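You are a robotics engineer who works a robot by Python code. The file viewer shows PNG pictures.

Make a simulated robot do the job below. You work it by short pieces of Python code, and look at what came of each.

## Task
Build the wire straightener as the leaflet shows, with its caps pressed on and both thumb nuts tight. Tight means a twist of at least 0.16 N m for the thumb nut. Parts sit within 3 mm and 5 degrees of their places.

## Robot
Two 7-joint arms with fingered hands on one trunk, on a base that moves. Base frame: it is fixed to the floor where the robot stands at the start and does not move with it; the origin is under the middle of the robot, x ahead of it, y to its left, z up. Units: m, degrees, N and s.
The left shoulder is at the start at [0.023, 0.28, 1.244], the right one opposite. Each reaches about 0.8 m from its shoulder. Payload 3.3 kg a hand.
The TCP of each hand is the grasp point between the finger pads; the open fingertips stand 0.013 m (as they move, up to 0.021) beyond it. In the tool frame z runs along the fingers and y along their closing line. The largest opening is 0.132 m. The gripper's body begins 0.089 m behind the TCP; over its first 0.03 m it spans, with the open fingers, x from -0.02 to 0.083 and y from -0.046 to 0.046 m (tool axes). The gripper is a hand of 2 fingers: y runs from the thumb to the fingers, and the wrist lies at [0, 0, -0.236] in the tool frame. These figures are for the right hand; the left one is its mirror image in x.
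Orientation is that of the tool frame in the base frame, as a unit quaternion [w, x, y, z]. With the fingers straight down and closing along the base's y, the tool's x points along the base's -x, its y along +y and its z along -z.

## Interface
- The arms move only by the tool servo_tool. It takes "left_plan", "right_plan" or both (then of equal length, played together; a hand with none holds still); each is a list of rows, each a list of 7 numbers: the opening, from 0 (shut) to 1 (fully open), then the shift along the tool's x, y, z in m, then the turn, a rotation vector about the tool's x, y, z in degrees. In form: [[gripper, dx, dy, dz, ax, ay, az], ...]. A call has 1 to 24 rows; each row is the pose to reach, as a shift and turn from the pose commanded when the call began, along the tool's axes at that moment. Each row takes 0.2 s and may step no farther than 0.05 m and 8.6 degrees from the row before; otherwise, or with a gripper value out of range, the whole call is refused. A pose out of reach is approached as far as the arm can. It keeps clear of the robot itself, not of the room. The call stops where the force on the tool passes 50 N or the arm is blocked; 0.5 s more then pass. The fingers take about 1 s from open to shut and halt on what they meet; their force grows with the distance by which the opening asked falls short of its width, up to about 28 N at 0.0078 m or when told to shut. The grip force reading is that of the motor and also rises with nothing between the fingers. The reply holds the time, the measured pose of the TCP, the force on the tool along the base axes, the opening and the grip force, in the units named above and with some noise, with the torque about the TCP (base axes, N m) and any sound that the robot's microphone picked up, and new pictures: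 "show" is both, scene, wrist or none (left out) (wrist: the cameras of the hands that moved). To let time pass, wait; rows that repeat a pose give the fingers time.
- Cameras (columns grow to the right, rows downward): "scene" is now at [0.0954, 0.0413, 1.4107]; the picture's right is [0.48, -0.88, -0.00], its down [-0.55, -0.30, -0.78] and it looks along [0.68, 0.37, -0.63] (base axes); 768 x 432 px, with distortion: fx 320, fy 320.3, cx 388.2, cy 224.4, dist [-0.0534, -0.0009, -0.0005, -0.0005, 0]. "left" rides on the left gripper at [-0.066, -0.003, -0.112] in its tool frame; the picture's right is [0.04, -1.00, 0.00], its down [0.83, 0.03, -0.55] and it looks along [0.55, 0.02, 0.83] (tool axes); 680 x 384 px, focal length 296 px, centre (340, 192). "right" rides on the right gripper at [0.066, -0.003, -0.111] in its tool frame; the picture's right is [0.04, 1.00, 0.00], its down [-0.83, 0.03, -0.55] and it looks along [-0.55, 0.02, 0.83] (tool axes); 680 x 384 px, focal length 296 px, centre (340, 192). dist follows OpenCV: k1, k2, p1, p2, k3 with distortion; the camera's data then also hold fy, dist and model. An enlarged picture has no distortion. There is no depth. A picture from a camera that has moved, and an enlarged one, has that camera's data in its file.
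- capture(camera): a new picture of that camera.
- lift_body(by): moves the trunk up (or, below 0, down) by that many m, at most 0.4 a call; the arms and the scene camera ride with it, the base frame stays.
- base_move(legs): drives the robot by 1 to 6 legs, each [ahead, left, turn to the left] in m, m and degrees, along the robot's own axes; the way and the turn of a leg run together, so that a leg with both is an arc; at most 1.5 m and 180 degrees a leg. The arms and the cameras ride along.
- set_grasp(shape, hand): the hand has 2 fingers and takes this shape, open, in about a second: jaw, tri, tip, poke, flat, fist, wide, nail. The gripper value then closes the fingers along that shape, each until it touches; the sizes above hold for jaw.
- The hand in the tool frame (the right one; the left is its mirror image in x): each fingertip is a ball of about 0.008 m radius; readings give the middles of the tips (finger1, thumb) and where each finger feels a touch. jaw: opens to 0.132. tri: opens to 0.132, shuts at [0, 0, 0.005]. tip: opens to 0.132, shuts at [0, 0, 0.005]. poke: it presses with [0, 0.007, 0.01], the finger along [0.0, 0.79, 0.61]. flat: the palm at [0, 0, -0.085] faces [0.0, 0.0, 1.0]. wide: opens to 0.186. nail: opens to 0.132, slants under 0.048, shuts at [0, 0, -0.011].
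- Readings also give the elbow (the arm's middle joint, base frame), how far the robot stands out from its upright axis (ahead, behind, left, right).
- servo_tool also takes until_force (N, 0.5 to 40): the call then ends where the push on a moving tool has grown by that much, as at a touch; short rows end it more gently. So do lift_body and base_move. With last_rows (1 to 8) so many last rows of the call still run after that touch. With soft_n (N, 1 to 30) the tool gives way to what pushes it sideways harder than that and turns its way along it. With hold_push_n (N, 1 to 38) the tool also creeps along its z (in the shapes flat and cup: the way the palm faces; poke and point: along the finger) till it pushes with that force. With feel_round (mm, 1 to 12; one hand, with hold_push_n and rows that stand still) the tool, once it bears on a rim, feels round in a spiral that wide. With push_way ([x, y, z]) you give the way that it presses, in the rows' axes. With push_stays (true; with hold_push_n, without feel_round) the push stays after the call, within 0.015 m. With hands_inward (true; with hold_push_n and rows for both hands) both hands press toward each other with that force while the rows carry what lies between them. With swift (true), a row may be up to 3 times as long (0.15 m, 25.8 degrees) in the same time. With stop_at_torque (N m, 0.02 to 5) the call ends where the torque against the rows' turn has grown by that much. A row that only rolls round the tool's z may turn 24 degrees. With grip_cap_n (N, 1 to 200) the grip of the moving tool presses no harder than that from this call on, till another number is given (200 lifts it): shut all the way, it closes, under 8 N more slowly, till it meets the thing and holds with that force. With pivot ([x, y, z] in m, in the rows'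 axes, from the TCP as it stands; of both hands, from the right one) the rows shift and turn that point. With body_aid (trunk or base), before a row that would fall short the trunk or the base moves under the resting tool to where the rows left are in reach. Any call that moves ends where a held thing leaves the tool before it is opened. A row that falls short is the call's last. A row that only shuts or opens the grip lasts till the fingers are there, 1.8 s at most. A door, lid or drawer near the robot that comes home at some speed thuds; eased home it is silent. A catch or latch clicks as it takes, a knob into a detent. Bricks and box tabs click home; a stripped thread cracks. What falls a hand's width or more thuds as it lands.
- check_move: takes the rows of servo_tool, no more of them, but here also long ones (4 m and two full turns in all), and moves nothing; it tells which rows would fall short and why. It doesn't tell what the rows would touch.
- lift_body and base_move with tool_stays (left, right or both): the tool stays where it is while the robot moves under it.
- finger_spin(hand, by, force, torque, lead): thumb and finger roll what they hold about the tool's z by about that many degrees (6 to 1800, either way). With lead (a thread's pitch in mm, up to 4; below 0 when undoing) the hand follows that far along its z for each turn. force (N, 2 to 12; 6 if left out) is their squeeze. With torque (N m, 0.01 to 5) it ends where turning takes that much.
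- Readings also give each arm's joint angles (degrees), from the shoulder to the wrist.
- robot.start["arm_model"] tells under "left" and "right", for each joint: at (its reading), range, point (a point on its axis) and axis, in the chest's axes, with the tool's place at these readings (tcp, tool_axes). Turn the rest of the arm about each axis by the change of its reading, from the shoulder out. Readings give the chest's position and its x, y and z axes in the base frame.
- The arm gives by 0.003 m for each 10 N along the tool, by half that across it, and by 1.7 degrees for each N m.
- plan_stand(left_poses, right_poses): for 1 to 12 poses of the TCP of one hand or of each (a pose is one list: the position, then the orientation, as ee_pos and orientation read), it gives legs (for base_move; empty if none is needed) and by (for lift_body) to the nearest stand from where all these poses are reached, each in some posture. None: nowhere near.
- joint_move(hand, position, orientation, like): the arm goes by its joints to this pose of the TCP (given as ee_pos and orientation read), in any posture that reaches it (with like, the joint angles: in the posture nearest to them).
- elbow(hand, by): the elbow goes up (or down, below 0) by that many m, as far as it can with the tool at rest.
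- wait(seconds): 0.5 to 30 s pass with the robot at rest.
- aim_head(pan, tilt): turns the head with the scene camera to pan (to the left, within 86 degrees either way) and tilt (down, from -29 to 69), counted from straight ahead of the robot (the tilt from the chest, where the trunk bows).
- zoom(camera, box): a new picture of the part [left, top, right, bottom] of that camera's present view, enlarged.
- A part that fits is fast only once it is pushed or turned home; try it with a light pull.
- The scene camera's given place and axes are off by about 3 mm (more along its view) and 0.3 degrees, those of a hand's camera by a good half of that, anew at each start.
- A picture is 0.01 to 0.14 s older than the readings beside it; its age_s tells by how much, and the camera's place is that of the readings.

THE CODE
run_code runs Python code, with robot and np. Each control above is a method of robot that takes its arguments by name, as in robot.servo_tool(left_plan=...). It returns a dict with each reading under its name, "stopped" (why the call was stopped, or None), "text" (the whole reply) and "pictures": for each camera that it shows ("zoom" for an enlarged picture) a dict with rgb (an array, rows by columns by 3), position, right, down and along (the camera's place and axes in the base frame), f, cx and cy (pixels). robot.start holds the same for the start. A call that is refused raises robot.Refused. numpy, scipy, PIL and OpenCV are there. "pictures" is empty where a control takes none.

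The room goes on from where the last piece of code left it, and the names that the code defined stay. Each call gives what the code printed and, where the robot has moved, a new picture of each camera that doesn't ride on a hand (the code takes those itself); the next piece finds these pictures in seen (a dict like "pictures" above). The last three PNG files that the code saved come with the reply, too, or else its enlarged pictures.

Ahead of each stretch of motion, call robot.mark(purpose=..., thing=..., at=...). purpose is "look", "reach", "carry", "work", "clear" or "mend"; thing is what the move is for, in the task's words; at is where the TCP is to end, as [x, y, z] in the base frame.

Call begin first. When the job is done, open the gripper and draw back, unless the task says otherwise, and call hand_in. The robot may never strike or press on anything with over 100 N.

Request:
begin()

```text
The code runs in /workdir/runs/start0.
clock: 0.0
left_ee_pos: [0.3721, 0.1707, 1.0765]
left_orientation: [-0.001, 0.0, 1.0, 0.0]
left_wrist_force: [-0.1, 0.4, -0.3]
left_ft_torque: [0.0, 0.01, 0.0]
left_opening: 0.1321
left_grasp_force: 0.1
left_shape: jaw
left_fingertips: [[0.0002, 0.074, 0.0047], [0.0003, -0.0752, 0.0052]]
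left_joint angles: [125.1, 19.6, -106.4, 103.5, -78.3, 30.1, -97.7]
left_elbow: [0.2643, 0.3525, 1.397]
right_ee_pos: [0.3813, -0.148, 1.0921]
right_orientation: [-0.001, -0.001, 1.0, -0.001]
right_wrist_force: [-0.2, -0.3, 0.8]
right_ft_torque: [0.04, 0.01, 0.03]
right_opening: 0.1318
right_grasp_force: 0.0
right_shape: jaw
right_fingertips: [[0.0001, 0.0743, 0.0051], [-0.0005, -0.0748, 0.0054]]
right_joint angles: [128.7, 13.8, -110.0, 97.4, -75.4, 34.9, 81.6]
right_elbow: [0.259, -0.3249, 1.4151]
trunk travel left (down, up): [-0.525, 0.236]
robot x, y, heading: [-0.001, 0.0027, 0.0]
stands out: [0.463, 0.28, 0.413, 0.385]
chest position: [0.0086, 0.0001, 1.2429]
chest axes: [[0.9998, 0.0, -0.0185], [0.0, 1.0, -0.0002], [0.0185, 0.0002, 0.9998]]
head pan, tilt: [28.6, 38.8]
at 0 s; pictures: scene
```

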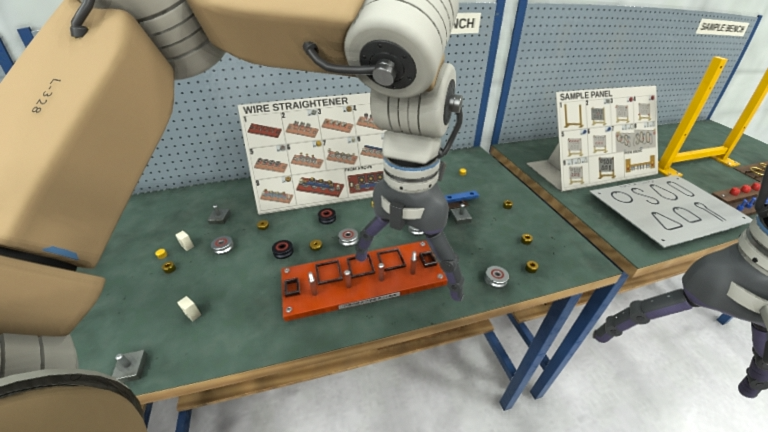

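```python
import numpy as np, json
from PIL import Image
print(robot.start.keys())
for k,v in robot.start.items():
    if k not in ('pictures','text'): print(k, v)
p=robot.start['pictures']['scene']
print({k:v for k,v in p.items() if k!='rgb'})
z=robot.zoom(camera='scene', box=[230,85,400,220])
print({k:v for k,v in z['pictures']['zoom'].items() if k!='rgb'}, z['pictures']['zoom']['rgb'].shape)
z2=robot.zoom(camera='scene', box=[260,200,480,330])
```

```text
dict_keys(['stopped', 'text', 'clock', 'left_ee_pos', 'left_orientation', 'left_wrist_force', 'left_ft_torque', 'left_opening', 'left_grasp_force', 'left_shape', 'left_fingertips', 'left_joint angles', 'left_elbow', 'right_ee_pos', 'right_orientation', 'right_wrist_force', 'right_ft_torque', 'right_opening', 'right_grasp_force', 'right_shape', 'right_fingertips', 'right_joint angles', 'right_elbow', 'trunk travel left (down, up)', 'robot x, y, heading', 'stands out', 'chest position', 'chest axes', 'head pan, tilt', 'pictures', 'arm_model'])
stopped None
clock 0.0
left_ee_pos [0.3721, 0.1707, 1.0765]
left_orientation [-0.001, 0.0, 1.0, 0.0]
left_wrist_force [-0.1, 0.4, -0.3]
left_ft_torque [0.0, 0.01, 0.0]
left_opening 0.1321
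left_grasp_force 0.1
left_shape jaw
left_fingertips [[0.0002, 0.074, 0.0047], [0.0003, -0.0752, 0.0052]]
left_joint angles [125.1, 19.6, -106.4, 103.5, -78.3, 30.1, -97.7]
left_elbow [0.2643, 0.3525, 1.397]
right_ee_pos [0.3813, -0.148, 1.0921]
right_orientation [-0.001, -0.001, 1.0, -0.001]
right_wrist_force [-0.2, -0.3, 0.8]
right_ft_torque [0.04, 0.01, 0.03]
right_opening 0.1318
right_grasp_force 0.0
right_shape jaw
right_fingertips [[0.0001, 0.0743, 0.0051], [-0.0005, -0.0748, 0.0054]]
right_joint angles [128.7, 13.8, -110.0, 97.4, -75.4, 34.9, 81.6]
right_elbow [0.259, -0.3249, 1.4151]
trunk travel left (down, up) [-0.525, 0.236]
robot x, y, heading [-0.001, 0.0027, 0.0]
stands out [0.463, 0.28, 0.413, 0.385]
chest position [0.0086, 0.0001, 1.2429]
chest axes [[0.9998, 0.0, -0.0185], [0.0, 1.0, -0.0002], [0.0185, 0.0002, 0.9998]]
head pan, tilt [28.6, 38.8]
arm_model {'left': {'at': [125.13, 19.63, -106.43, 103.5, -78.33, 30.09, -97.7], 'range': [[-66.0, 170.0], [-23.0, 147.0], [-147.0, 147.0], [2.0, 144.0], [-84.0, 84.0], [-115.0, 115.0], [-172.0, 172.0]], 'point': [[0.0152, 0.2139, 0.0009], [0.0152, 0.28, 0.001], [0.0823, 0.3093, 0.0486], [0.2509, 0.3522, 0.1584], [0.3215, 0.166, 0.1394], [0.358, 0.1708, 0.0789], [0.3592, 0.1708, 0.0239]], 'axis': [[0.0, -1.0, -0.0002], [-0.5786, -0.0001, 0.8156], [-0.7682, -0.3359, -0.545], [0.4774, 0.2665, -0.8373], [-0.8465, -0.1158, -0.5196], [-0.134, 0.991, -0.0026], [-0.0214, -0.0003, 0.9998]], 'slides': [False, False, False, False, False, False, False], 'tcp': [0.363, 0.1709, -0.1574], 'tool_axes': [[-0.9998, -0.0001, -0.0214], [-0.0001, 1.0, 0.0003], [0.0214, 0.0003, -0.9998]]}, 'right': {'at': [128.7, 13.8, -109.96, 97.36, -75.37, 34.89, 81.6], 'range': [[-66.0, 170.0], [-23.0, 147.0], [-147.0, 147.0], [2.0, 144.0], [-84.0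, 84.0], [-115.0, 115.0], [-172.0, 172.0]], 'point': [[0.0152, -0.2144, 0.0009], [0.0152, -0.2804, 0.0009], [0.0812, -0.3013, 0.0542], [0.2462, -0.3241, 0.175], [0.326, -0.1421, 0.1517], [0.3673, -0.1481, 0.0945], [0.3685, -0.1481, 0.0395]], 'axis': [[0.0, -1.0, -0.0002], [0.6283, 0.0001, -0.778], [0.7556, -0.2386, 0.6101], [-0.5272, 0.3314, 0.7825], [0.7991, -0.1197, 0.5891], [0.1463, 0.9892, 0.0025], [0.0211, -0.0006, -0.9998]], 'slides': [False, False, False, False, False, False, False], 'tcp': [0.3723, -0.1482, -0.1418], 'tool_axes': [[-0.9998, 0.0003, -0.0211], [0.0003, 1.0, -0.0006], [0.0211, -0.0006, -0.9998]]}}
{'position': array([0.0954, 0.0413, 1.4107]), 'right': array([ 0.4784, -0.8782, -0.0017]), 'down': array([-0.5536, -0.3   , -0.7769]), 'along': array([ 0.6817,  0.3726, -0.6296]), 'f': 320.0, 'cx': 388.2, 'cy': 224.4, 'fy': 320.3, 'dist': array([-0.0534, -0.0009, -0.0005, -0.0005,  0.    ]), 'model': 'radial', 'age_s': 0.043}
{'position': array([0.0954, 0.0413, 1.4107]), 'right': array([ 0.4784, -0.8782, -0.0017]), 'down': array([-0.5536, -0.3   , -0.7769]), 'along': array([ 0.6817,  0.3726, -0.6296]), 'f': 1007.7, 'cx': 620.1, 'cy': 448.8, 'age_s': 0.043} (435, 768, 3)
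at 0 s; pictures: 002_zoom.png, 003_zoom.png
```

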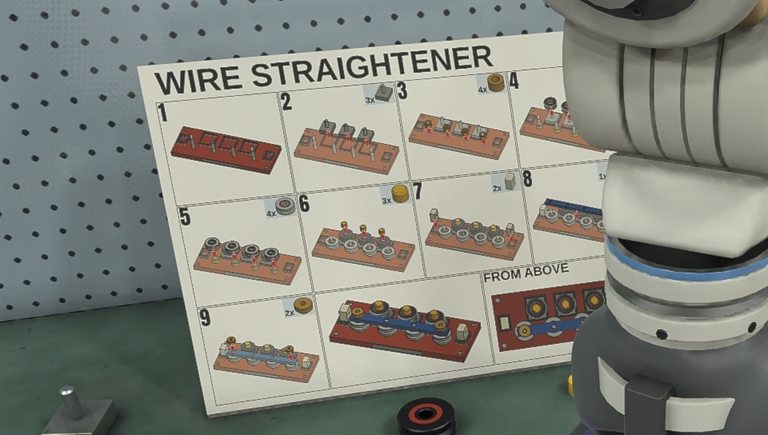

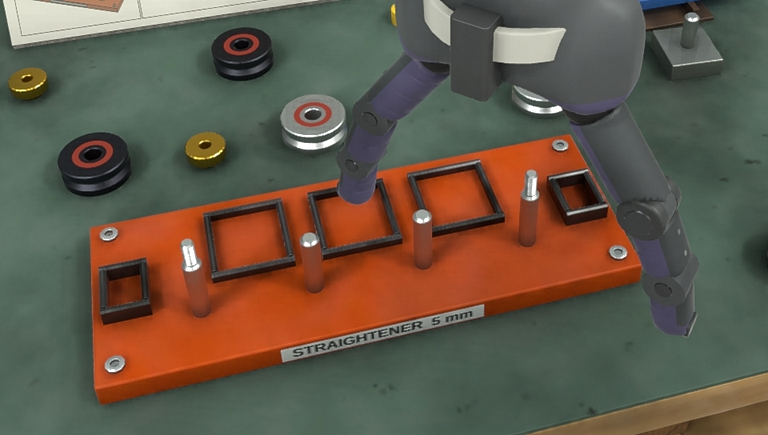

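```python
import cv2
def save(p,name):
    Image.fromarray(p['rgb']).save(name)
def zoom(cam,box):
    return robot.zoom(camera=cam, box=box)['pictures']['zoom']
def cap(cam):
    return robot.capture(camera=cam)['pictures'][cam]
a=zoom('scene',[238,100,318,145]); b=zoom('scene',[305,95,385,140]); c=zoom('scene',[245,138,325,183]); d=zoom('scene',[310,132,390,177])
print(a['rgb'].shape)
H=min(x['rgb'].shape[0] for x in (a,b,c,d));W=min(x['rgb'].shape[1] for x in (a,b,c,d))
im=np.vstack([np.hstack([a['rgb'][:H,:W],b['rgb'][:H,:W]]),np.hstack([c['rgb'][:H,:W],d['rgb'][:H,:W]])])
Image.fromarray(im).save('leaf.png')
L0=cap('left');R0=cap('right')
save(L0,'l.png');save(R0,'r.png')
print({k:v for k,v in L0.items() if k!='rgb'})
```

```text
(435, 768, 3)
{'position': array([0.4386, 0.1686, 1.1883]), 'right': array([-4.030e-02, -9.992e-01,  5.000e-04]), 'down': array([-0.8318,  0.0337,  0.5541]), 'along': array([-0.5537,  0.0219, -0.8325]), 'f': 295.9, 'cx': 340.0, 'cy': 192.0, 'age_s': 0.044}
at 0 s; pictures: leaf.png, l.png, r.png
```

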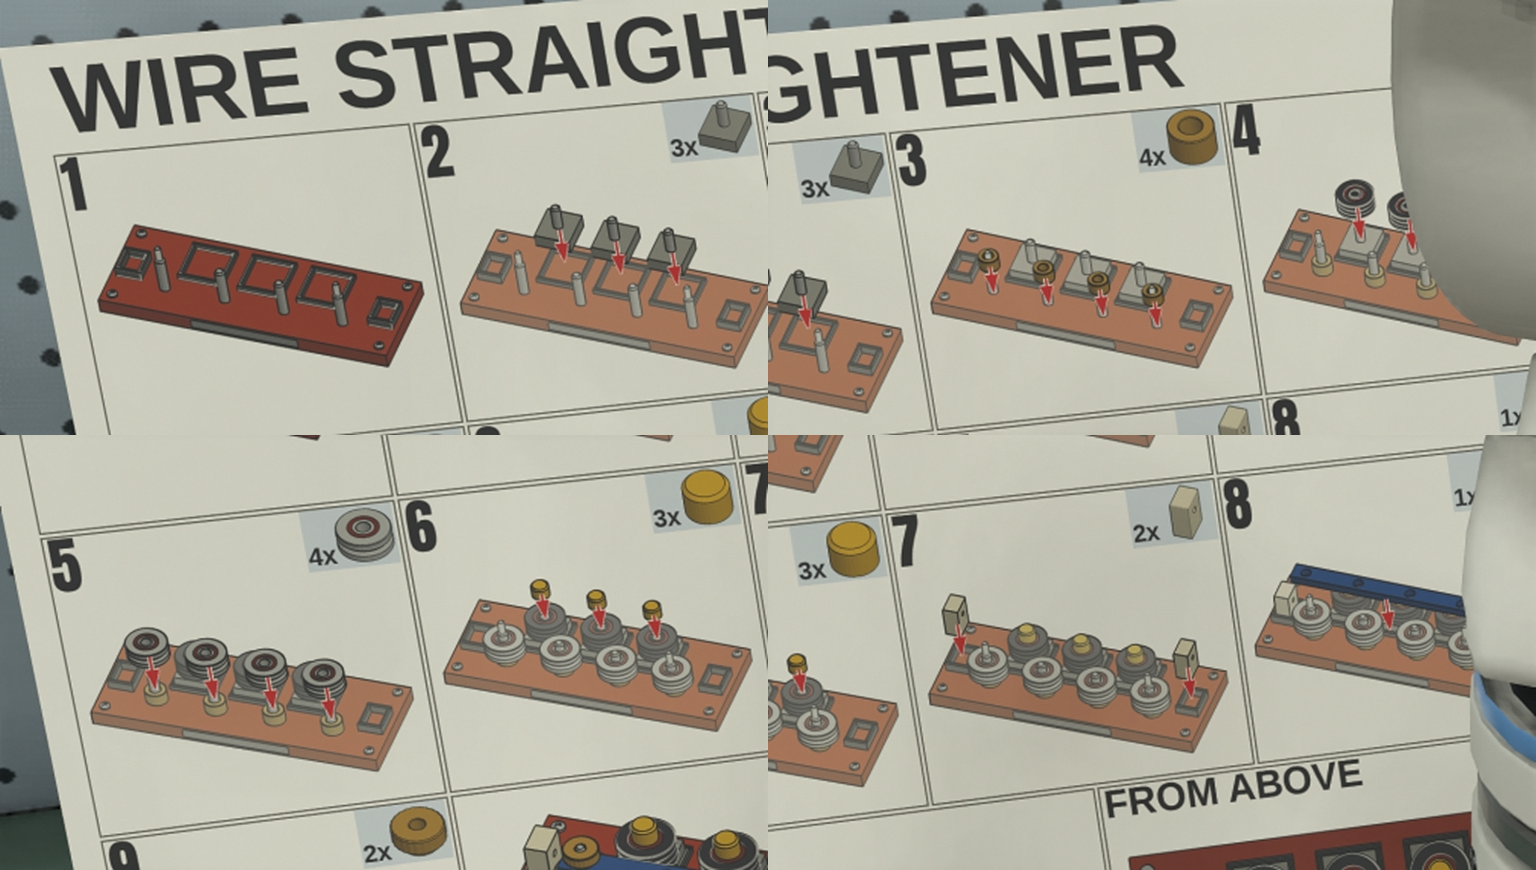

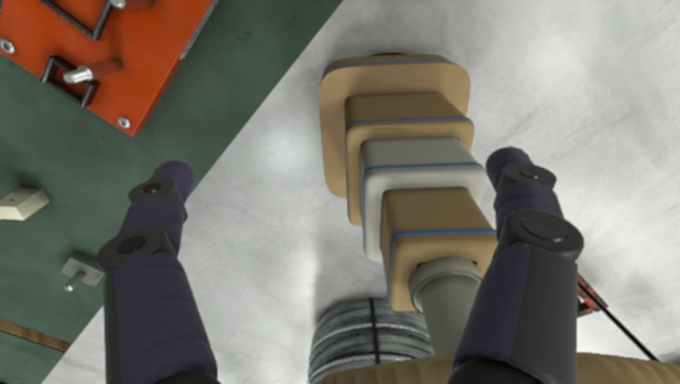

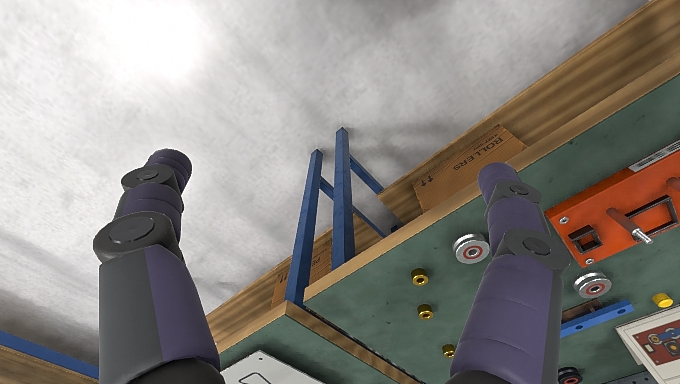

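```python
def tile(ps,name,cols=2):
    ims=[p['rgb'] if isinstance(p,dict) else p for p in ps]
    H=max(i.shape[0] for i in ims);W=max(i.shape[1] for i in ims)
    rows=(len(ims)+cols-1)//cols
    out=np.zeros((H*rows,W*cols,3),np.uint8)
    for k,i in enumerate(ims):
        r,c=divmod(k,cols); out[r*H:r*H+i.shape[0],c*W:c*W+i.shape[1]]=i
    Image.fromarray(out).save(name)
tile([zoom('scene',[250,170,330,215]),zoom('scene',[310,165,390,210]),zoom('right',[600,290,680,384]),zoom('right',[400,200,680,384])],'a.png')
tile([zoom('scene',[140,195,290,280]),zoom('scene',[95,290,245,385]),zoom('scene',[410,160,560,245]),zoom('scene',[430,215,580,300])],'b.png')
```

```text
at 0 s; pictures: a.png, b.png
```

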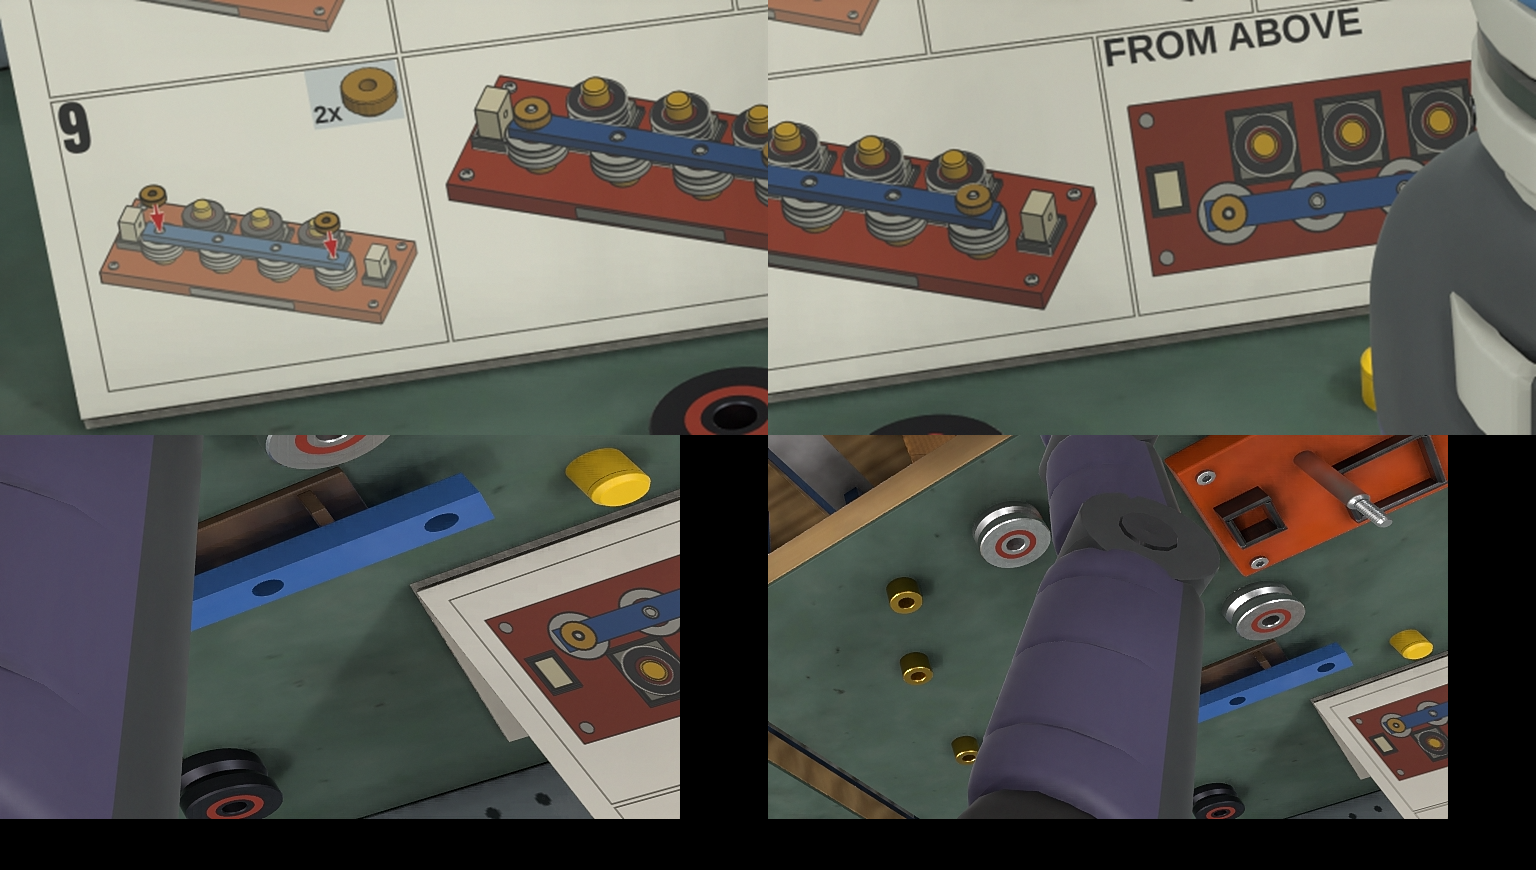

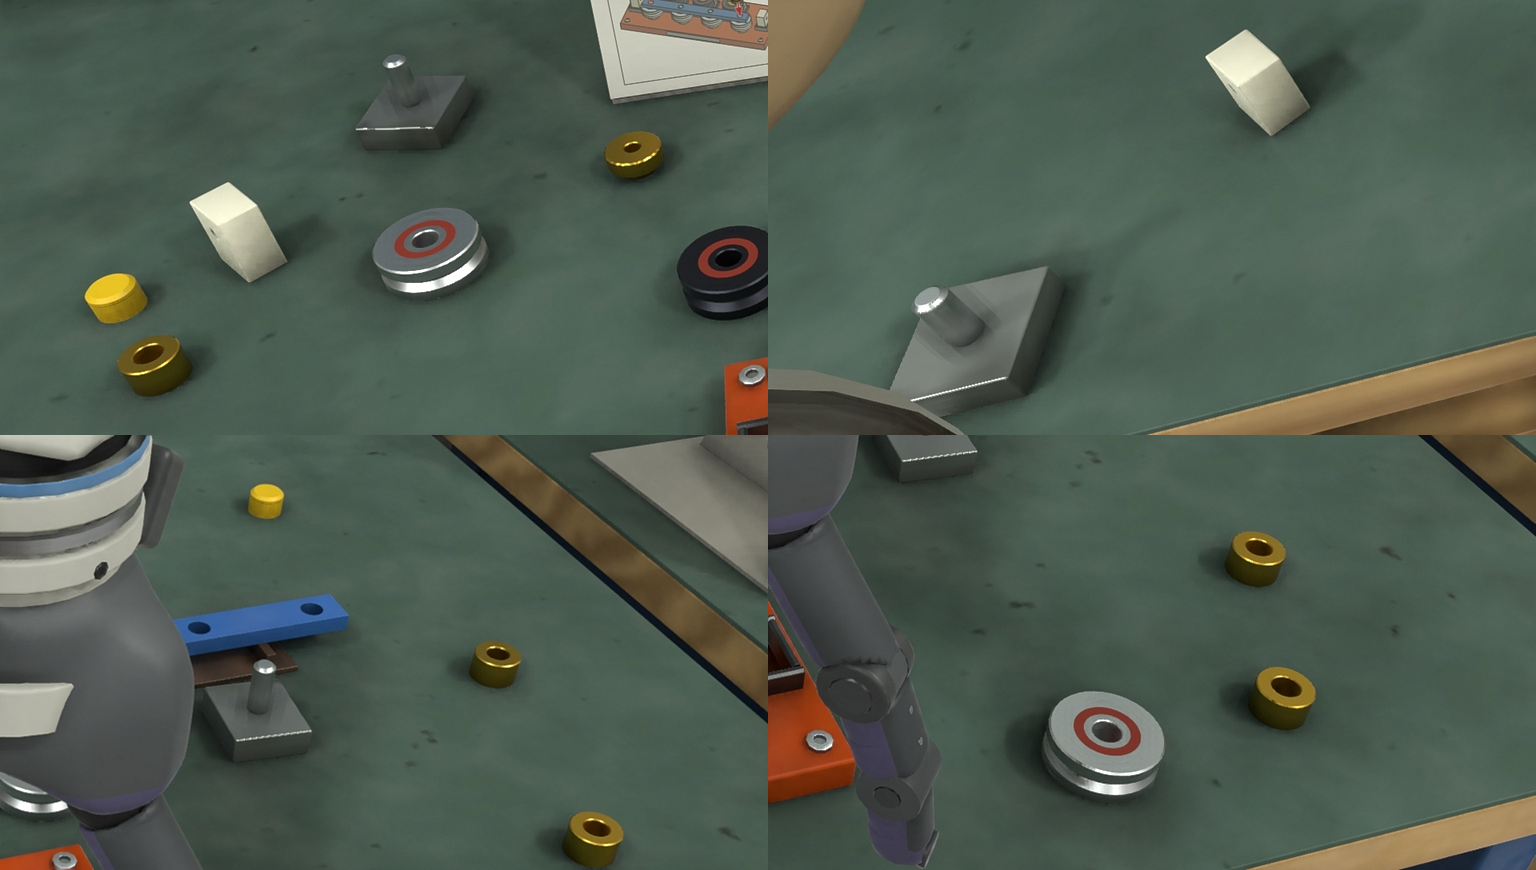

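```python
from scipy.spatial.transform import Rotation as Rot
def ray(p,u,v):
    f=p['f'];fy=p.get('fy',f)
    x=(u-p['cx'])/f;y=(v-p['cy'])/fy
    if p.get('dist') is not None:
        K=np.array([[f,0,p['cx']],[0,fy,p['cy']],[0,0,1.]])
        x,y=cv2.undistortPoints(np.array([[[u,v]]],float),K,np.array(p['dist'],float))[0,0]
    d=np.array(p['right'])*x+np.array(p['down'])*y+np.array(p['along'])
    return np.array(p['position'],float),d/np.linalg.norm(d)
def onz(p,u,v,z):
    o,d=ray(p,u,v); return o+d*(z-o[2])/d[2]
def proj(p,X):
    X=np.atleast_2d(np.array(X,float))-np.array(p['position'])
    M=np.linalg.inv(np.array([p['right'],p['down'],p['along']]).T)
    c=X@M.T
    x=c[:,0]/c[:,2];y=c[:,1]/c[:,2]
    if p.get('dist') is not None:
        k1,k2,p1,p2,k3=p['dist'];r2=x*x+y*y;g=1+k1*r2+k2*r2**2+k3*r2**3
        x,y=x*g+2*p1*x*y+p2*(r2+2*x*x),y*g+p1*(r2+2*y*y)+2*p2*x*y
    return np.stack([p['cx']+p['f']*x,p['cy']+p.get('fy',p['f'])*y],1)
def tri(obs):
    A=np.zeros((3,3));b=np.zeros(3);rs=[ray(*o) for o in obs]
    for o,d in rs:
        M=np.eye(3)-np.outer(d,d);A+=M;b+=M@o
    X=np.linalg.solve(A,b)
    return X,[round(float(np.linalg.norm(np.cross(X-o,d)))*1000,1) for o,d in rs]
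np.set_printoptions(precision=4,suppress=True,linewidth=150)
Z=z2['pictures']['zoom']
print(tri([(Z,109,234),(L0,7,46)]));print(tri([(Z,115,364),(L0,124,122)]))
print(tri([(Z,618,253),(R0,564,220)]));print(tri([(Z,560,146),(R0,589,262)]))
print(tri([(Z,187,243),(L0,68,77)]));print(tri([(Z,531,175),(R0,648,240)]))
S0=robot.start['pictures']['scene']
```

```text
(array([0.412 , 0.4707, 0.8901]), [1.7, 1.7])
(array([0.3365, 0.3984, 0.887 ]), [2.0, 2.0])
(array([0.5567, 0.1657, 0.8883]), [1.0, 1.0])
(array([0.635 , 0.2412, 0.8874]), [0.5, 0.5])
(array([0.394 , 0.3793, 0.947 ]), [2.1, 2.1])
(array([0.5416, 0.2244, 0.9433]), [2.0, 2.0])
at 0 s; pictures: none, as the robot has not moved
```

```python
th=np.radians(43.4);C0=np.array([0.485,0.319])
Rb=np.array([[np.cos(th),np.sin(th)],[-np.sin(th),np.cos(th)]])
items={'slideA':(218,215,.882),'slideB':(127,365,.882),'slideC':(460,213,.882),'cap1':(160,253,.88),'cap2':(462,171,.88),'cap3':(375,203,.88),
'sp1':(168,267,.88),'sp2':(508,204,.88),'sp3':(527,238,.88),'sp4':(532,265,.88),'nut1':(263,224,.88),'nut2':(316,244,.88),
'blk1':(283,247,.885),'blk2':(326,214,.885),'sil1':(222,243,.885),'sil2':(348,235,.885),'sil3':(497,274,.885),'sil4':(417,227,.885),
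'g1':(182,236,.91),'g2':(185,302,.91),'barR':(472,194,.9),'edgeL':(145,395,.87),'edgeR':(625,273,.87),'leafL':(258,214,.87),'backR':(488,150,.87)}
for k,(u,v,z) in items.items():
    X=onz(S0,u,v,z);print(k,X,Rb@(X[:2]-C0))
print('blk3',Rb@(onz(R0,569,378,.885)[:2]-C0))
print('robot',Rb@(-C0))
print(robot.start['text'][:200])
```

```text
slideA [0.4793 0.7882 0.882 ] [0.3183 0.3448]
slideB [0.1028 0.5704 0.882 ] [-0.1049  0.4453]
slideC [0.8057 0.2043 0.882 ] [ 0.1542 -0.3037]
cap1 [0.3073 0.7915 0.88  ] [0.1955 0.4654]
cap2 [1.0351 0.2742 0.88  ] [ 0.3689 -0.4106]
cap3 [0.7376 0.4353 0.88  ] [ 0.2635 -0.089 ]
sp1 [0.2886 0.7293 0.88  ] [0.1392 0.433 ]
sp2 [0.9163 0.0964 0.88  ] [ 0.1605 -0.4581]
sp3 [0.7892 0.0209 0.88  ] [ 0.0162 -0.4256]
sp4 [ 0.6974 -0.0065  0.88  ] [-0.0693 -0.3824]
nut1 [0.5126 0.6491 0.88  ] [0.2469 0.2209]
nut2 [0.5184 0.4747 0.88  ] [0.1312 0.0902]
blk1 [0.4674 0.5343 0.885 ] [0.1352 0.1685]
blk2 [0.6233 0.5229 0.885 ] [0.2406 0.0531]
sil1 [0.4047 0.6785 0.885 ] [0.1886 0.3163]
sil2 [0.5794 0.4209 0.885 ] [0.1386 0.0092]
sil3 [0.6265 0.0585 0.885 ] [-0.0761 -0.2865]
sil4 [0.6907 0.2819 0.885 ] [ 0.1239 -0.1683]
g1 [0.3587 0.7574 0.91  ] [0.2095 0.4054]
g2 [0.2368 0.5714 0.91  ] [-0.0069  0.3539]
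barR [0.8856 0.1976 0.9   ] [ 0.2076 -0.3634]
edgeL [0.089 0.502 0.87 ] [-0.162  0.405]
edgeR [ 0.7854 -0.2082  0.87  ] [-0.144  -0.5895]
leafL [0.5465 0.7067 0.87  ] [0.3111 0.2395]
backR [1.2557 0.2423 0.87  ] [ 0.5072 -0.5853]
blk3 [ 0.4128 -0.3032]
robot [-0.5716  0.1015]
clock: 0.0
left_ee_pos: [0.3721, 0.1707, 1.0765]
left_orientation: [-0.001, 0.0, 1.0, 0.0]
left_wrist_force: [-0.1, 0.4, -0.3]
left_ft_torque: [0.0, 0.01, 0.0]
left_opening: 0.1321
left_grasp_force: 0
at 0 s; pictures: none, as the robot has not moved
```

```python
def b2w(x,y): return C0+Rb.T@np.array([x,y])
def Rdown(yaw):
    return Rot.from_euler('z',yaw,degrees=True)*Rot.from_quat([0,1,0,0])
def q_of(R):
    q=R.as_quat();return [float(q[3]),float(q[0]),float(q[1]),float(q[2])]
def pose(x,y,z,yaw): return [*map(float,b2w(x,y)),z]+q_of(Rdown(43.4+yaw))
def tryps(**k):
    try:
        r=robot.plan_stand(**k);print(r['text'])
    except Exception as e: print('EXC',e)
tryps(right_poses=[pose(0.41,-0.30,0.88,0)])
tryps(right_poses=[pose(0.41,-0.30,0.88,180)])
tryps(right_poses=[pose(0.41,-0.30,0.88,0),pose(0,0,0.9,0)])
tryps(left_poses=[pose(0.32,0.345,0.88,0),pose(0,0,0.9,0)])
tryps(left_poses=[pose(0.32,0.345,0.88,0),pose(0,0,0.9,0)],right_poses=[pose(0.41,-0.30,0.88,0),pose(0,0,0.9,0)])
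tryps(left_poses=[pose(0.2,0.345,0.88,0),pose(0,0,0.9,0)],right_poses=[pose(0.2,-0.30,0.88,0),pose(0,0,0.9,0)])
tryps(left_poses=[pose(0.1,0.345,0.88,0),pose(0,0,0.9,0)],right_poses=[pose(0.1,-0.30,0.88,0),pose(0,0,0.9,0)])
```

```text
legs: [[0.375, 0.075, 0.0], [0.0, 0.0, 90.0]]
by: -0.1
legs: [[0.375, 0.075, 0.0], [0.0, 0.0, 90.0]]
by: -0.1
legs: [[0.375, 0.075, 0.0], [0.0, 0.0, 90.0]]
by: -0.1
legs: [[0.225, 0.15, 0.0]]
by: 0.0
legs: None
by: None
legs: [[0.375, 0.075, 0.0], [0.0, 0.0, 60.0]]
by: -0.1
legs: [[0.225, 0.15, 0.0], [0.0, 0.0, 30.0]]
by: -0.1
at 0 s; pictures: scene
```

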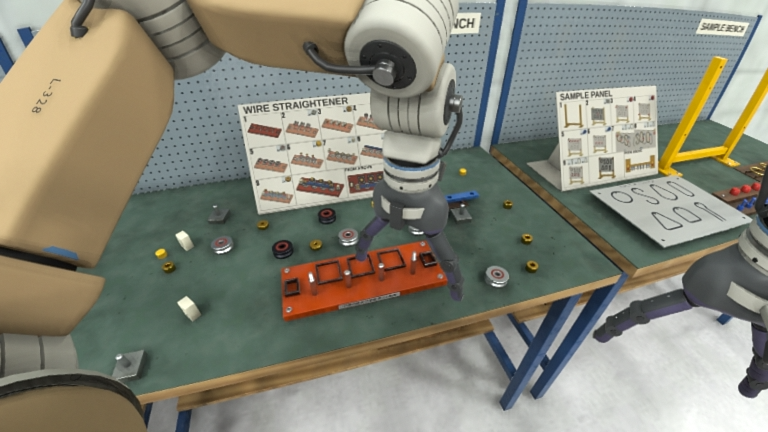

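```python
a=zoom('left',[280,30,540,384]); b=zoom('right',[200,80,560,340]); c=zoom('scene',[130,270,640,432])
tile([a,b,c],'a.png')
for n,(u,v) in {'baseFL':(325,65),'baseFR':(468,62),'baseF':(395,55),'baseL':(325,185)}.items():
    print(n,[onz(L0,u,v,z)[:2] for z in (0.1,0.2,0.3)])
for n,(u,v) in {'c1L':(347,125),'c1R':(473,120),'c2L':(362,170),'c2R':(485,165),'c3L':(392,235),'c3R':(497,232)}.items():
    print(n,[onz(L0,u,v,z)[:2] for z in (0.4,0.5,0.6,0.7,0.8)])
def w2b(X): return np.r_[Rb@(np.array(X[:2])-C0),X[2]]
print('leg',w2b(onz(S0,506,408,0)),w2b(onz(S0,538,397,0)),w2b(onz(R0,316,150,0)),w2b(onz(R0,341,128,0)))
```

```text
baseFL [array([0.2407, 0.2277]), array([0.2589, 0.2222]), array([0.2771, 0.2168])]
baseFR [array([ 0.2305, -0.2615]), array([ 0.2496, -0.222 ]), array([ 0.2687, -0.1825])]
baseF [array([ 0.2626, -0.0107]), array([0.2788, 0.0058]), array([0.295 , 0.0222])]
baseL [array([-0.246 ,  0.2609]), array([-0.1831,  0.2525]), array([-0.1202,  0.244 ])]
c1L [array([0.1372, 0.1609]), array([0.1754, 0.1619]), array([0.2136, 0.1628]), array([0.2519, 0.1638]), array([0.2901, 0.1648])]
c1R [array([ 0.1375, -0.1863]), array([ 0.1757, -0.1413]), array([ 0.2139, -0.0963]), array([ 0.2521, -0.0512]), array([ 0.2903, -0.0062])]
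c2L [array([-0.0079,  0.1191]), array([0.0487, 0.1254]), array([0.1054, 0.1316]), array([0.162 , 0.1379]), array([0.2187, 0.1442])]
c2R [array([-0.0057, -0.2518]), array([ 0.0507, -0.1985]), array([ 0.107 , -0.1451]), array([ 0.1634, -0.0918]), array([ 0.2198, -0.0385])]
c3L [array([-0.2761,  0.0126]), array([-0.1854,  0.0324]), array([-0.0947,  0.0522]), array([-0.0041,  0.072 ]), array([0.0866, 0.0918])]
c3R [array([-0.277 , -0.3557]), array([-0.1863, -0.2892]), array([-0.0955, -0.2227]), array([-0.0047, -0.1562]), array([ 0.0861, -0.0897])]
leg [-0.0906 -0.5408  0.    ] [-0.0894 -0.6968  0.    ] [-0.0853 -0.6766  0.    ] [-0.0897 -0.5255 -0.    ]
at 0 s; pictures: a.png
```

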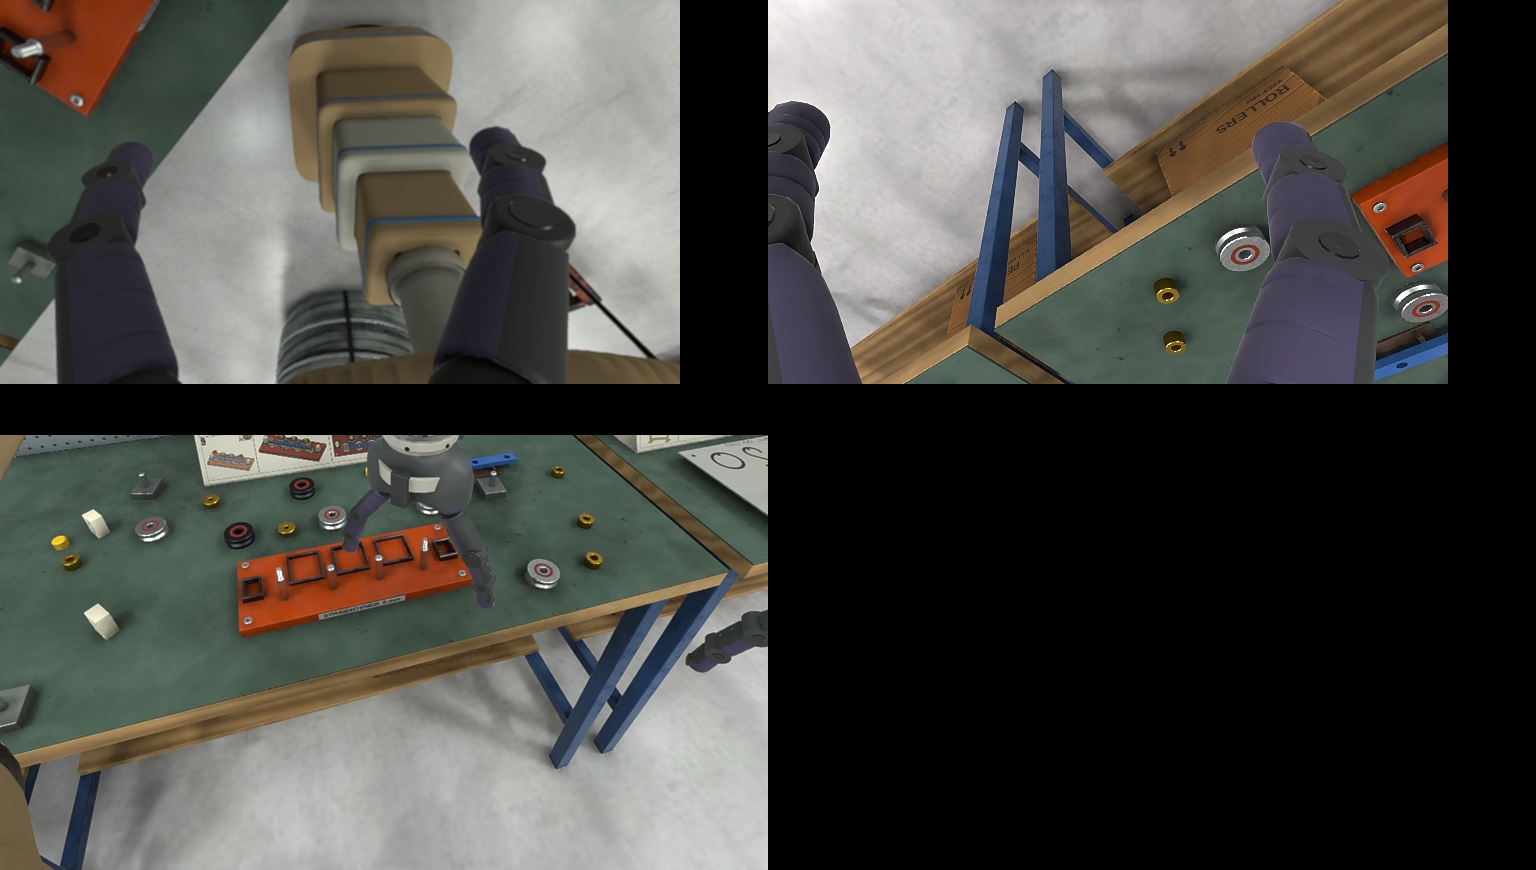

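```python
for z in (0.1,0.2,0.25,0.3,0.4,0.5):
    print(z,w2b(onz(S0,180,410,z)),w2b(onz(S0,492,331,z)),w2b(onz(R0,380,196,z)),w2b(onz(R0,675,3,z)))
# bench front edge
for z in (0.86,0.87,0.88):
    print(z,w2b(onz(L0,344,0,z)),w2b(onz(L0,33,384,z)),w2b(onz(R0,303,291,z)),w2b(onz(R0,680,62,z)))
print('left leg',w2b(onz(S0,183,430,0)))
AM=robot.start['arm_model']
def fk_chest(hand,q):
    m=AM[hand];R=np.eye(3);t=np.zeros(3);pts=[];axs=[]
    for i in range(7):
        p=np.array(m['point'][i]);a=np.array(m['axis'][i]);a=a/np.linalg.norm(a)
        pts.append(R@p+t);axs.append(R@a)
        Ri=Rot.from_rotvec(a*np.radians(q[i]-m['at'][i])).as_matrix()
        t=R@(p-Ri@p)+t;R=R@Ri
    return R@np.array(m['tcp'])+t,R@np.array(m['tool_axes']).T,np.array(pts),np.array(axs)
for h in ('left','right'):
    P=np.array(AM[h]['point']);print(np.linalg.norm(P[3]-P[1]),np.linalg.norm(P[5]-P[3]),np.linalg.norm(np.array(AM[h]['tcp'])-P[5]))
    q=list(AM[h]['at']);q[3]=2
    P=fk_chest(h,q)[2];print('max',np.linalg.norm(P[5]-P[1]))
```

```text
0.1 [0.1886 0.7321 0.1   ] [ 0.2051 -0.6108  0.1   ] [ 0.2385 -0.5784  0.1   ] [0.2595 0.5611 0.1   ]
0.2 [0.1381 0.6813 0.2   ] [ 0.1533 -0.5592  0.2   ] [ 0.1765 -0.5462  0.2   ] [0.1956 0.4898 0.2   ]
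0.25 [0.1128 0.6558 0.25  ] [ 0.1274 -0.5334  0.25  ] [ 0.1455 -0.5302  0.25  ] [0.1636 0.4542 0.25  ]
0.3 [0.0875 0.6304 0.3   ] [ 0.1015 -0.5076  0.3   ] [ 0.1145 -0.5141  0.3   ] [0.1316 0.4186 0.3   ]
0.4 [0.037  0.5796 0.4   ] [ 0.0497 -0.4559  0.4   ] [ 0.0524 -0.4819  0.4   ] [0.0677 0.3474 0.4   ]
0.5 [-0.0136  0.5288  0.5   ] [-0.0021 -0.4043  0.5   ] [-0.0096 -0.4498  0.5   ] [0.0038 0.2761 0.5   ]
0.86 [-0.1425 -0.0773  0.86  ] [-0.1521  0.9679  0.86  ] [-0.1591 -0.5596  0.86  ] [-0.1606  0.0138  0.86  ]
0.87 [-0.1423 -0.0773  0.87  ] [-0.1516  0.9361  0.87  ] [-0.1674 -0.5498  0.87  ] [-0.1689  0.0068  0.87  ]
0.88 [-0.1422 -0.0773  0.88  ] [-0.1512  0.9042  0.88  ] [-0.1758 -0.54    0.88  ] [-0.1773 -0.0001  0.88  ]
left leg [0.1531 0.7554 0.    ]
0.2924757938701937 0.22515909930535785 0.23635291409246473
max 0.5090843786558533
0.2925431592090302 0.22830124835401142 0.23635291409246473
max 0.5126256035670209
at 0 s; pictures: none, as the robot has not moved
```

```python
from scipy.optimize import least_squares
def ik(hand,p,R,q0=None,tries=4):
    m=AM[hand];rg=np.array(m['range']);lo=rg[:,0]+3;hi=rg[:,1]-3;lo[3]=12
    best=None;rng=np.random.default_rng(0)
    for k in range(tries):
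        s=np.clip(np.array(q0 if q0 is not None else m['at'],float),lo+1,hi-1)
        if k: s=np.clip(s+rng.normal(0,30,7),lo+1,hi-1); s[6]=rng.uniform(-150,150)
        def f(q):
            t,Rr,P,A=fk_chest(hand,q)
            return np.r_[(t-p)*1000,Rot.from_matrix(Rr@R.T).as_rotvec()*200,(q-s)*0.002]
        r=least_squares(f,s,bounds=(lo,hi),max_nfev=40)
        e=np.linalg.norm(r.fun[:6])
        if best is None or e<best[0]: best=(e,r.x)
        if e<0.5:break
    return best
def wrist_dist(hand,stand,x,y,z,tilt=0,zs=1.17):
    sx,sy,sh=stand;s=1 if hand=='left' else -1;h=np.radians(sh)
    S=np.array([sx+0.023*np.cos(h)-s*0.28*np.sin(h),sy+0.023*np.sin(h)+s*0.28*np.cos(h),zs])
    W=np.array([x-0.236*np.sin(np.radians(tilt)),y,z+0.236*np.cos(np.radians(tilt))])
    return np.linalg.norm(W-S)
parts={'slA':('left',.318,.345),'slB':('left',-.105,.445),'slC':('right',.154,-.304),'sp1':('left',.139,.433),'sp2':('right',.16,-.458),'sp3':('right',.016,-.426),
'blk1':('left',.135,.169),'blk2':('left',.24,.053),'blk3':('right',.41,-.30),'sil1':('left',.189,.316),'sil2':('left',.139,.009),'sil4':('right',.124,-.168),
'cap1':('left',.196,.465),'cap2':('right',.369,-.411),'cap3':('right',.264,-.089),'g1':('left',.21,.405),'bar':('right',.21,-.27),'nut1':('left',.247,.221),'nut2':('left',.131,.09),
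'L_pinR':('left',-.02,-.107),'L_guideR':('left',0,-.155),'R_pinL':('right',-.02,.107),'L_pockR':('left',.03,-.07)}
for k,(h,x,y) in parts.items():
    print(k,h,[round(wrist_dist(h,(-.29,0,0),x,y,.88,t),3) for t in (0,15,25,35)],[round(wrist_dist(h,(-.29,0,(-1 if h=='left' else 1)*a),x,y,.88),3) for a in (15,30,45)])
for zs in (1.244,1.17):
  for h,x,y,yaw in [('left',0,0.1,0),('left',0,0.1,180),('left',0,0.1,90),('left',0,0.1,-90),('left',-.105,.445,180),('left',0,-0.1,180),('right',-0.07,-0.29,0),('right',0,0,0),('right',0,0,90),('right',0,0,-90)]:
    e,q=ik(h,np.array([x+.29-.009,y,.9-zs]),Rdown(yaw).as_matrix())
    print(zs,h,x,y,yaw,round(e,1),q.round(0))
```

```text
slA left [np.float64(0.591), np.float64(0.532), np.float64(0.495), np.float64(0.464)] [np.float64(0.522), np.float64(0.466), np.float64(0.43)]
slB left [np.float64(0.237), np.float64(0.203), np.float64(0.192), np.float64(0.193)] [np.float64(0.209), np.float64(0.222), np.float64(0.27)]
slC right [np.float64(0.425), np.float64(0.366), np.float64(0.331), np.float64(0.303)] [np.float64(0.356), np.float64(0.298), np.float64(0.266)]
sp1 left [np.float64(0.437), np.float64(0.382), np.float64(0.351), np.float64(0.326)] [np.float64(0.378), np.float64(0.341), np.float64(0.335)]
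sp2 right [np.float64(0.466), np.float64(0.412), np.float64(0.38), np.float64(0.355)] [np.float64(0.408), np.float64(0.372), np.float64(0.367)]
sp3 right [np.float64(0.323), np.float64(0.273), np.float64(0.246), np.float64(0.229)] [np.float64(0.271), np.float64(0.25), np.float64(0.266)]
blk1 left [np.float64(0.421), np.float64(0.364), np.float64(0.331), np.float64(0.305)] [np.float64(0.348), np.float64(0.278), np.float64(0.218)]
blk2 left [np.float64(0.558), np.float64(0.504), np.float64(0.472), np.float64(0.446)] [np.float64(0.487), np.float64(0.414), np.float64(0.345)]
blk3 right [np.float64(0.679), np.float64(0.619), np.float64(0.583), np.float64(0.551)] [np.float64(0.609), np.float64(0.547), np.float64(0.503)]
sil1 left [np.float64(0.461), np.float64(0.401), np.float64(0.366), np.float64(0.337)] [np.float64(0.391), np.float64(0.335), np.float64(0.302)]
sil2 left [np.float64(0.491), np.float64(0.443), np.float64(0.416), np.float64(0.395)] [np.float64(0.424), np.float64(0.353), np.float64(0.281)]
sil4 right [np.float64(0.41), np.float64(0.354), np.float64(0.321), np.float64(0.295)] [np.float64(0.338), np.float64(0.267), np.float64(0.207)]
cap1 left [np.float64(0.502), np.float64(0.447), np.float64(0.415), np.float64(0.388)] [np.float64(0.443), np.float64(0.405), np.float64(0.396)]
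cap2 right [np.float64(0.652), np.float64(0.593), np.float64(0.557), np.float64(0.526)] [np.float64(0.586), np.float64(0.533), np.float64(0.503)]
cap3 right [np.float64(0.567), np.float64(0.511), np.float64(0.478), np.float64(0.45)] [np.float64(0.495), np.float64(0.422), np.float64(0.356)]
g1 left [np.float64(0.496), np.float64(0.439), np.float64(0.405), np.float64(0.376)] [np.float64(0.432), np.float64(0.386), np.float64(0.367)]
bar right [np.float64(0.48), np.float64(0.421), np.float64(0.385), np.float64(0.355)] [np.float64(0.409), np.float64(0.347), np.float64(0.304)]
nut1 left [np.float64(0.52), np.float64(0.461), np.float64(0.425), np.float64(0.395)] [np.float64(0.448), np.float64(0.381), np.float64(0.33)]
nut2 left [np.float64(0.444), np.float64(0.392), np.float64(0.362), np.float64(0.338)] [np.float64(0.374), np.float64(0.302), np.float64(0.233)]
L_pinR left [np.float64(0.462), np.float64(0.434), np.float64(0.421), np.float64(0.414)] [np.float64(0.414), np.float64(0.36), np.float64(0.299)]
L_guideR left [np.float64(0.513), np.float64(0.485), np.float64(0.472), np.float64(0.465)] [np.float64(0.466), np.float64(0.411), np.float64(0.349)]
R_pinL right [np.float64(0.462), np.float64(0.434), np.float64(0.421), np.float64(0.414)] [np.float64(0.414), np.float64(0.36), np.float64(0.299)]
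L_pockR left [np.float64(0.462), np.float64(0.427), np.float64(0.409), np.float64(0.397)] [np.float64(0.407), np.float64(0.345), np.float64(0.278)]
1.244 left 0 0.1 0 0.0 [  99.    6. -112.  114.  -67.    1.  -73.]
1.244 left 0 0.1 180 0.0 [  91.    8. -102.  113.  -79.   -3.  104.]
1.244 left 0 0.1 90 0.0 [  95.    7. -106.  114.  -74.   -1.   15.]
1.244 left 0 0.1 -90 0.0 [ 105.    3. -118.  115.  -59.    3. -161.]
1.244 left -0.105 0.445 180 0.0 [ 81.  93. -94. 138. -81.  -9.  44.]
1.244 left 0 -0.1 180 30.0 [ 83. -20. -92.  75. -81.  -6.  94.]
1.244 right -0.07 -0.29 0 12.5 [ 116.   37. -144.  141.  -49.  -10.   89.]
1.244 right 0 0 0 0.0 [ 101.  -14. -112.   95.  -64.    9.  109.]
1.244 right 0 0 90 0.0 [ 102.  -14. -113.   95.  -63.    9.   19.]
1.244 right 0 0 -90 0.0 [ 110.  -18. -123.   97.  -48.   15. -155.]
1.17 left 0 0.1 0 0.0 [ 110.    8. -105.  119.  -70.   12.  -70.]
1.17 left 0 0.1 180 0.0 [103.   9. -97. 118. -80.  10. 109.]
1.17 left 0 0.1 90 0.0 [ 106.    9. -100.  118.  -75.   11.   19.]
1.17 left 0 0.1 -90 0.0 [ 121.    4. -118.  120.  -53.   15. -157.]
1.17 left -0.105 0.445 180 44.0 [ 139.   71. -144.  141.  -81.    7.   63.]
1.17 left 0 -0.1 180 28.4 [101. -20. -94.  81. -77.  11. 102.]
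1.17 right -0.07 -0.29 0 28.0 [ 135.   37. -144.  141.  -50.   12.   89.]
1.17 right 0 0 0 0.0 [ 111.  -11. -105.   99.  -68.   18.  111.]
1.17 right 0 0 90 0.0 [ 114.  -12. -108.   99.  -63.   20.   22.]
1.17 right 0 0 -90 0.0 [ 119.  -14. -114.  101.  -54.   23. -154.]
at 0 s; pictures: none, as the robot has not moved
```

```python
import time
ST=dict(robot.start)
def upd(r):
    for k,v in r.items():
        if k not in ('pictures','text'): ST[k]=v
    return r
def leg_to(xy,hd):
    x,y,h=ST['robot x, y, heading'];d=np.array(xy)-[x,y];dth=np.radians(hd-h)
    a=np.radians(h)+dth/2
    s=np.sinc(dth/2/np.pi)
    return [float((d[0]*np.cos(a)+d[1]*np.sin(a))/s),float((-d[0]*np.sin(a)+d[1]*np.cos(a))/s),float(hd-h)]
tgt=b2w(-0.32,0.0);leg=leg_to(tgt,43.4);print(tgt,leg)
robot.mark(purpose='reach',thing='slide block',at=[0.41,0.48,1.08])
r=upd(robot.base_move(legs=[leg]));print(r['text'])
r=upd(robot.aim_head(pan=0,tilt=52));print(r['text'])
```

```text
[0.2525 0.0991] [0.27778030095431633, -0.004231697583645428, 43.4]
clock: 2.8
left_ee_pos: [0.4015, 0.4766, 1.0773]
left_orientation: [0.0, -0.372, 0.928, 0.001]
left_wrist_force: [0.3, -0.7, 0.0]
left_ft_torque: [0.03, 0.02, -0.02]
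left_opening: 0.1321
left_grasp_force: 0.0
left_shape: jaw
left_fingertips: [[0.0002, 0.074, 0.0047], [0.0003, -0.0752, 0.0052]]
left_joint angles: [125.2, 19.7, -106.3, 103.7, -78.3, 30.1, -97.6]
left_elbow: [0.1952, 0.5321, 1.3957]
right_ee_pos: [0.6286, 0.2536, 1.0937]
right_orientation: [0.0, -0.372, 0.928, -0.001]
right_wrist_force: [0.1, 0.5, -0.7]
right_ft_torque: [-0.05, -0.01, 0.02]
right_opening: 0.1318
right_grasp_force: 0.0
right_shape: jaw
right_fingertips: [[0.0001, 0.0743, 0.0051], [-0.0005, -0.0748, 0.0054]]
right_joint angles: [128.8, 13.8, -109.8, 97.5, -75.4, 34.9, 81.8]
right_elbow: [0.6647, 0.0398, 1.4121]
trunk travel left (down, up): [-0.525, 0.236]
robot x, y, heading: [0.2503, 0.0959, 43.5]
stands out: [0.462, 0.29, 0.413, 0.386]
chest position: [0.2565, 0.1025, 1.2435]
chest axes: [[0.7224, 0.6913, -0.0178], [-0.6914, 0.7225, -0.0001], [0.0128, 0.0124, 0.9998]]
head pan, tilt: [28.6, 38.8]
clock: 4.1
left_ee_pos: [0.402, 0.4773, 1.0766]
left_orientation: [-0.001, -0.372, 0.928, 0.0]
left_wrist_force: [0.1, 0.4, 0.6]
left_ft_torque: [-0.01, 0.03, -0.02]
left_opening: 0.1321
left_grasp_force: 0.1
left_shape: jaw
left_fingertips: [[0.0002, 0.074, 0.0047], [0.0003, -0.0752, 0.0052]]
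left_joint angles: [125.1, 19.6, -106.4, 103.5, -78.3, 30.1, -97.7]
left_elbow: [0.1952, 0.5321, 1.3957]
right_ee_pos: [0.6295, 0.2534, 1.0925]
right_orientation: [-0.001, -0.372, 0.928, -0.001]
right_wrist_force: [0.1, 0.1, -0.2]
right_ft_torque: [0.04, -0.07, -0.01]
right_opening: 0.1318
right_grasp_force: 0.2
right_shape: jaw
right_fingertips: [[0.0001, 0.0743, 0.0051], [-0.0005, -0.0748, 0.0054]]
right_joint angles: [128.7, 13.7, -109.9, 97.3, -75.4, 35.0, 81.6]
right_elbow: [0.6647, 0.0398, 1.4121]
trunk travel left (down, up): [-0.525, 0.236]
robot x, y, heading: [0.25, 0.0956, 43.5]
stands out: [0.463, 0.289, 0.413, 0.385]
chest position: [0.2568, 0.1029, 1.2435]
chest axes: [[0.7228, 0.6908, -0.0185], [-0.6909, 0.7229, -0.0002], [0.0133, 0.0129, 0.9998]]
head pan, tilt: [-0.1, 52.1]
at 4 s; pictures: scene
```

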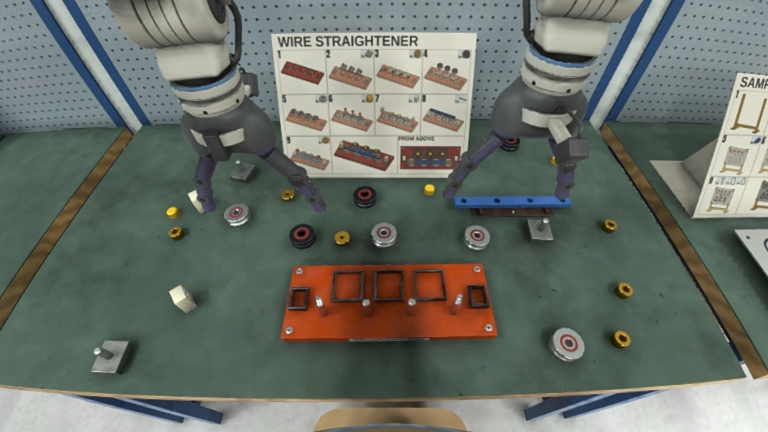

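```python
S1=cap('scene');print({k:v for k,v in S1.items() if k!='rgb'})
tile([zoom('scene',[400,45,480,92]),zoom('scene',[395,90,475,137]),zoom('scene',[390,133,470,180]),zoom('scene',[325,133,405,180])],'a.png')
ZP=[zoom('scene',[275,255,395,345]),zoom('scene',[385,255,505,345])]
tile(ZP,'b.png')
L1=cap('left');R1=cap('right');tile([L1,R1],'c.png')
```

```text
{'position': array([0.32  , 0.1622, 1.392 ]), 'right': array([ 0.6898, -0.724 ,  0.0002]), 'down': array([-0.5728, -0.5459, -0.6115]), 'along': array([ 0.4428,  0.4217, -0.7913]), 'f': 320.0, 'cx': 388.2, 'cy': 224.4, 'fy': 320.3, 'dist': array([-0.0534, -0.0009, -0.0005, -0.0005,  0.    ]), 'model': 'radial', 'age_s': 0.033}
at 4 s; pictures: a.png, b.png, c.png
```

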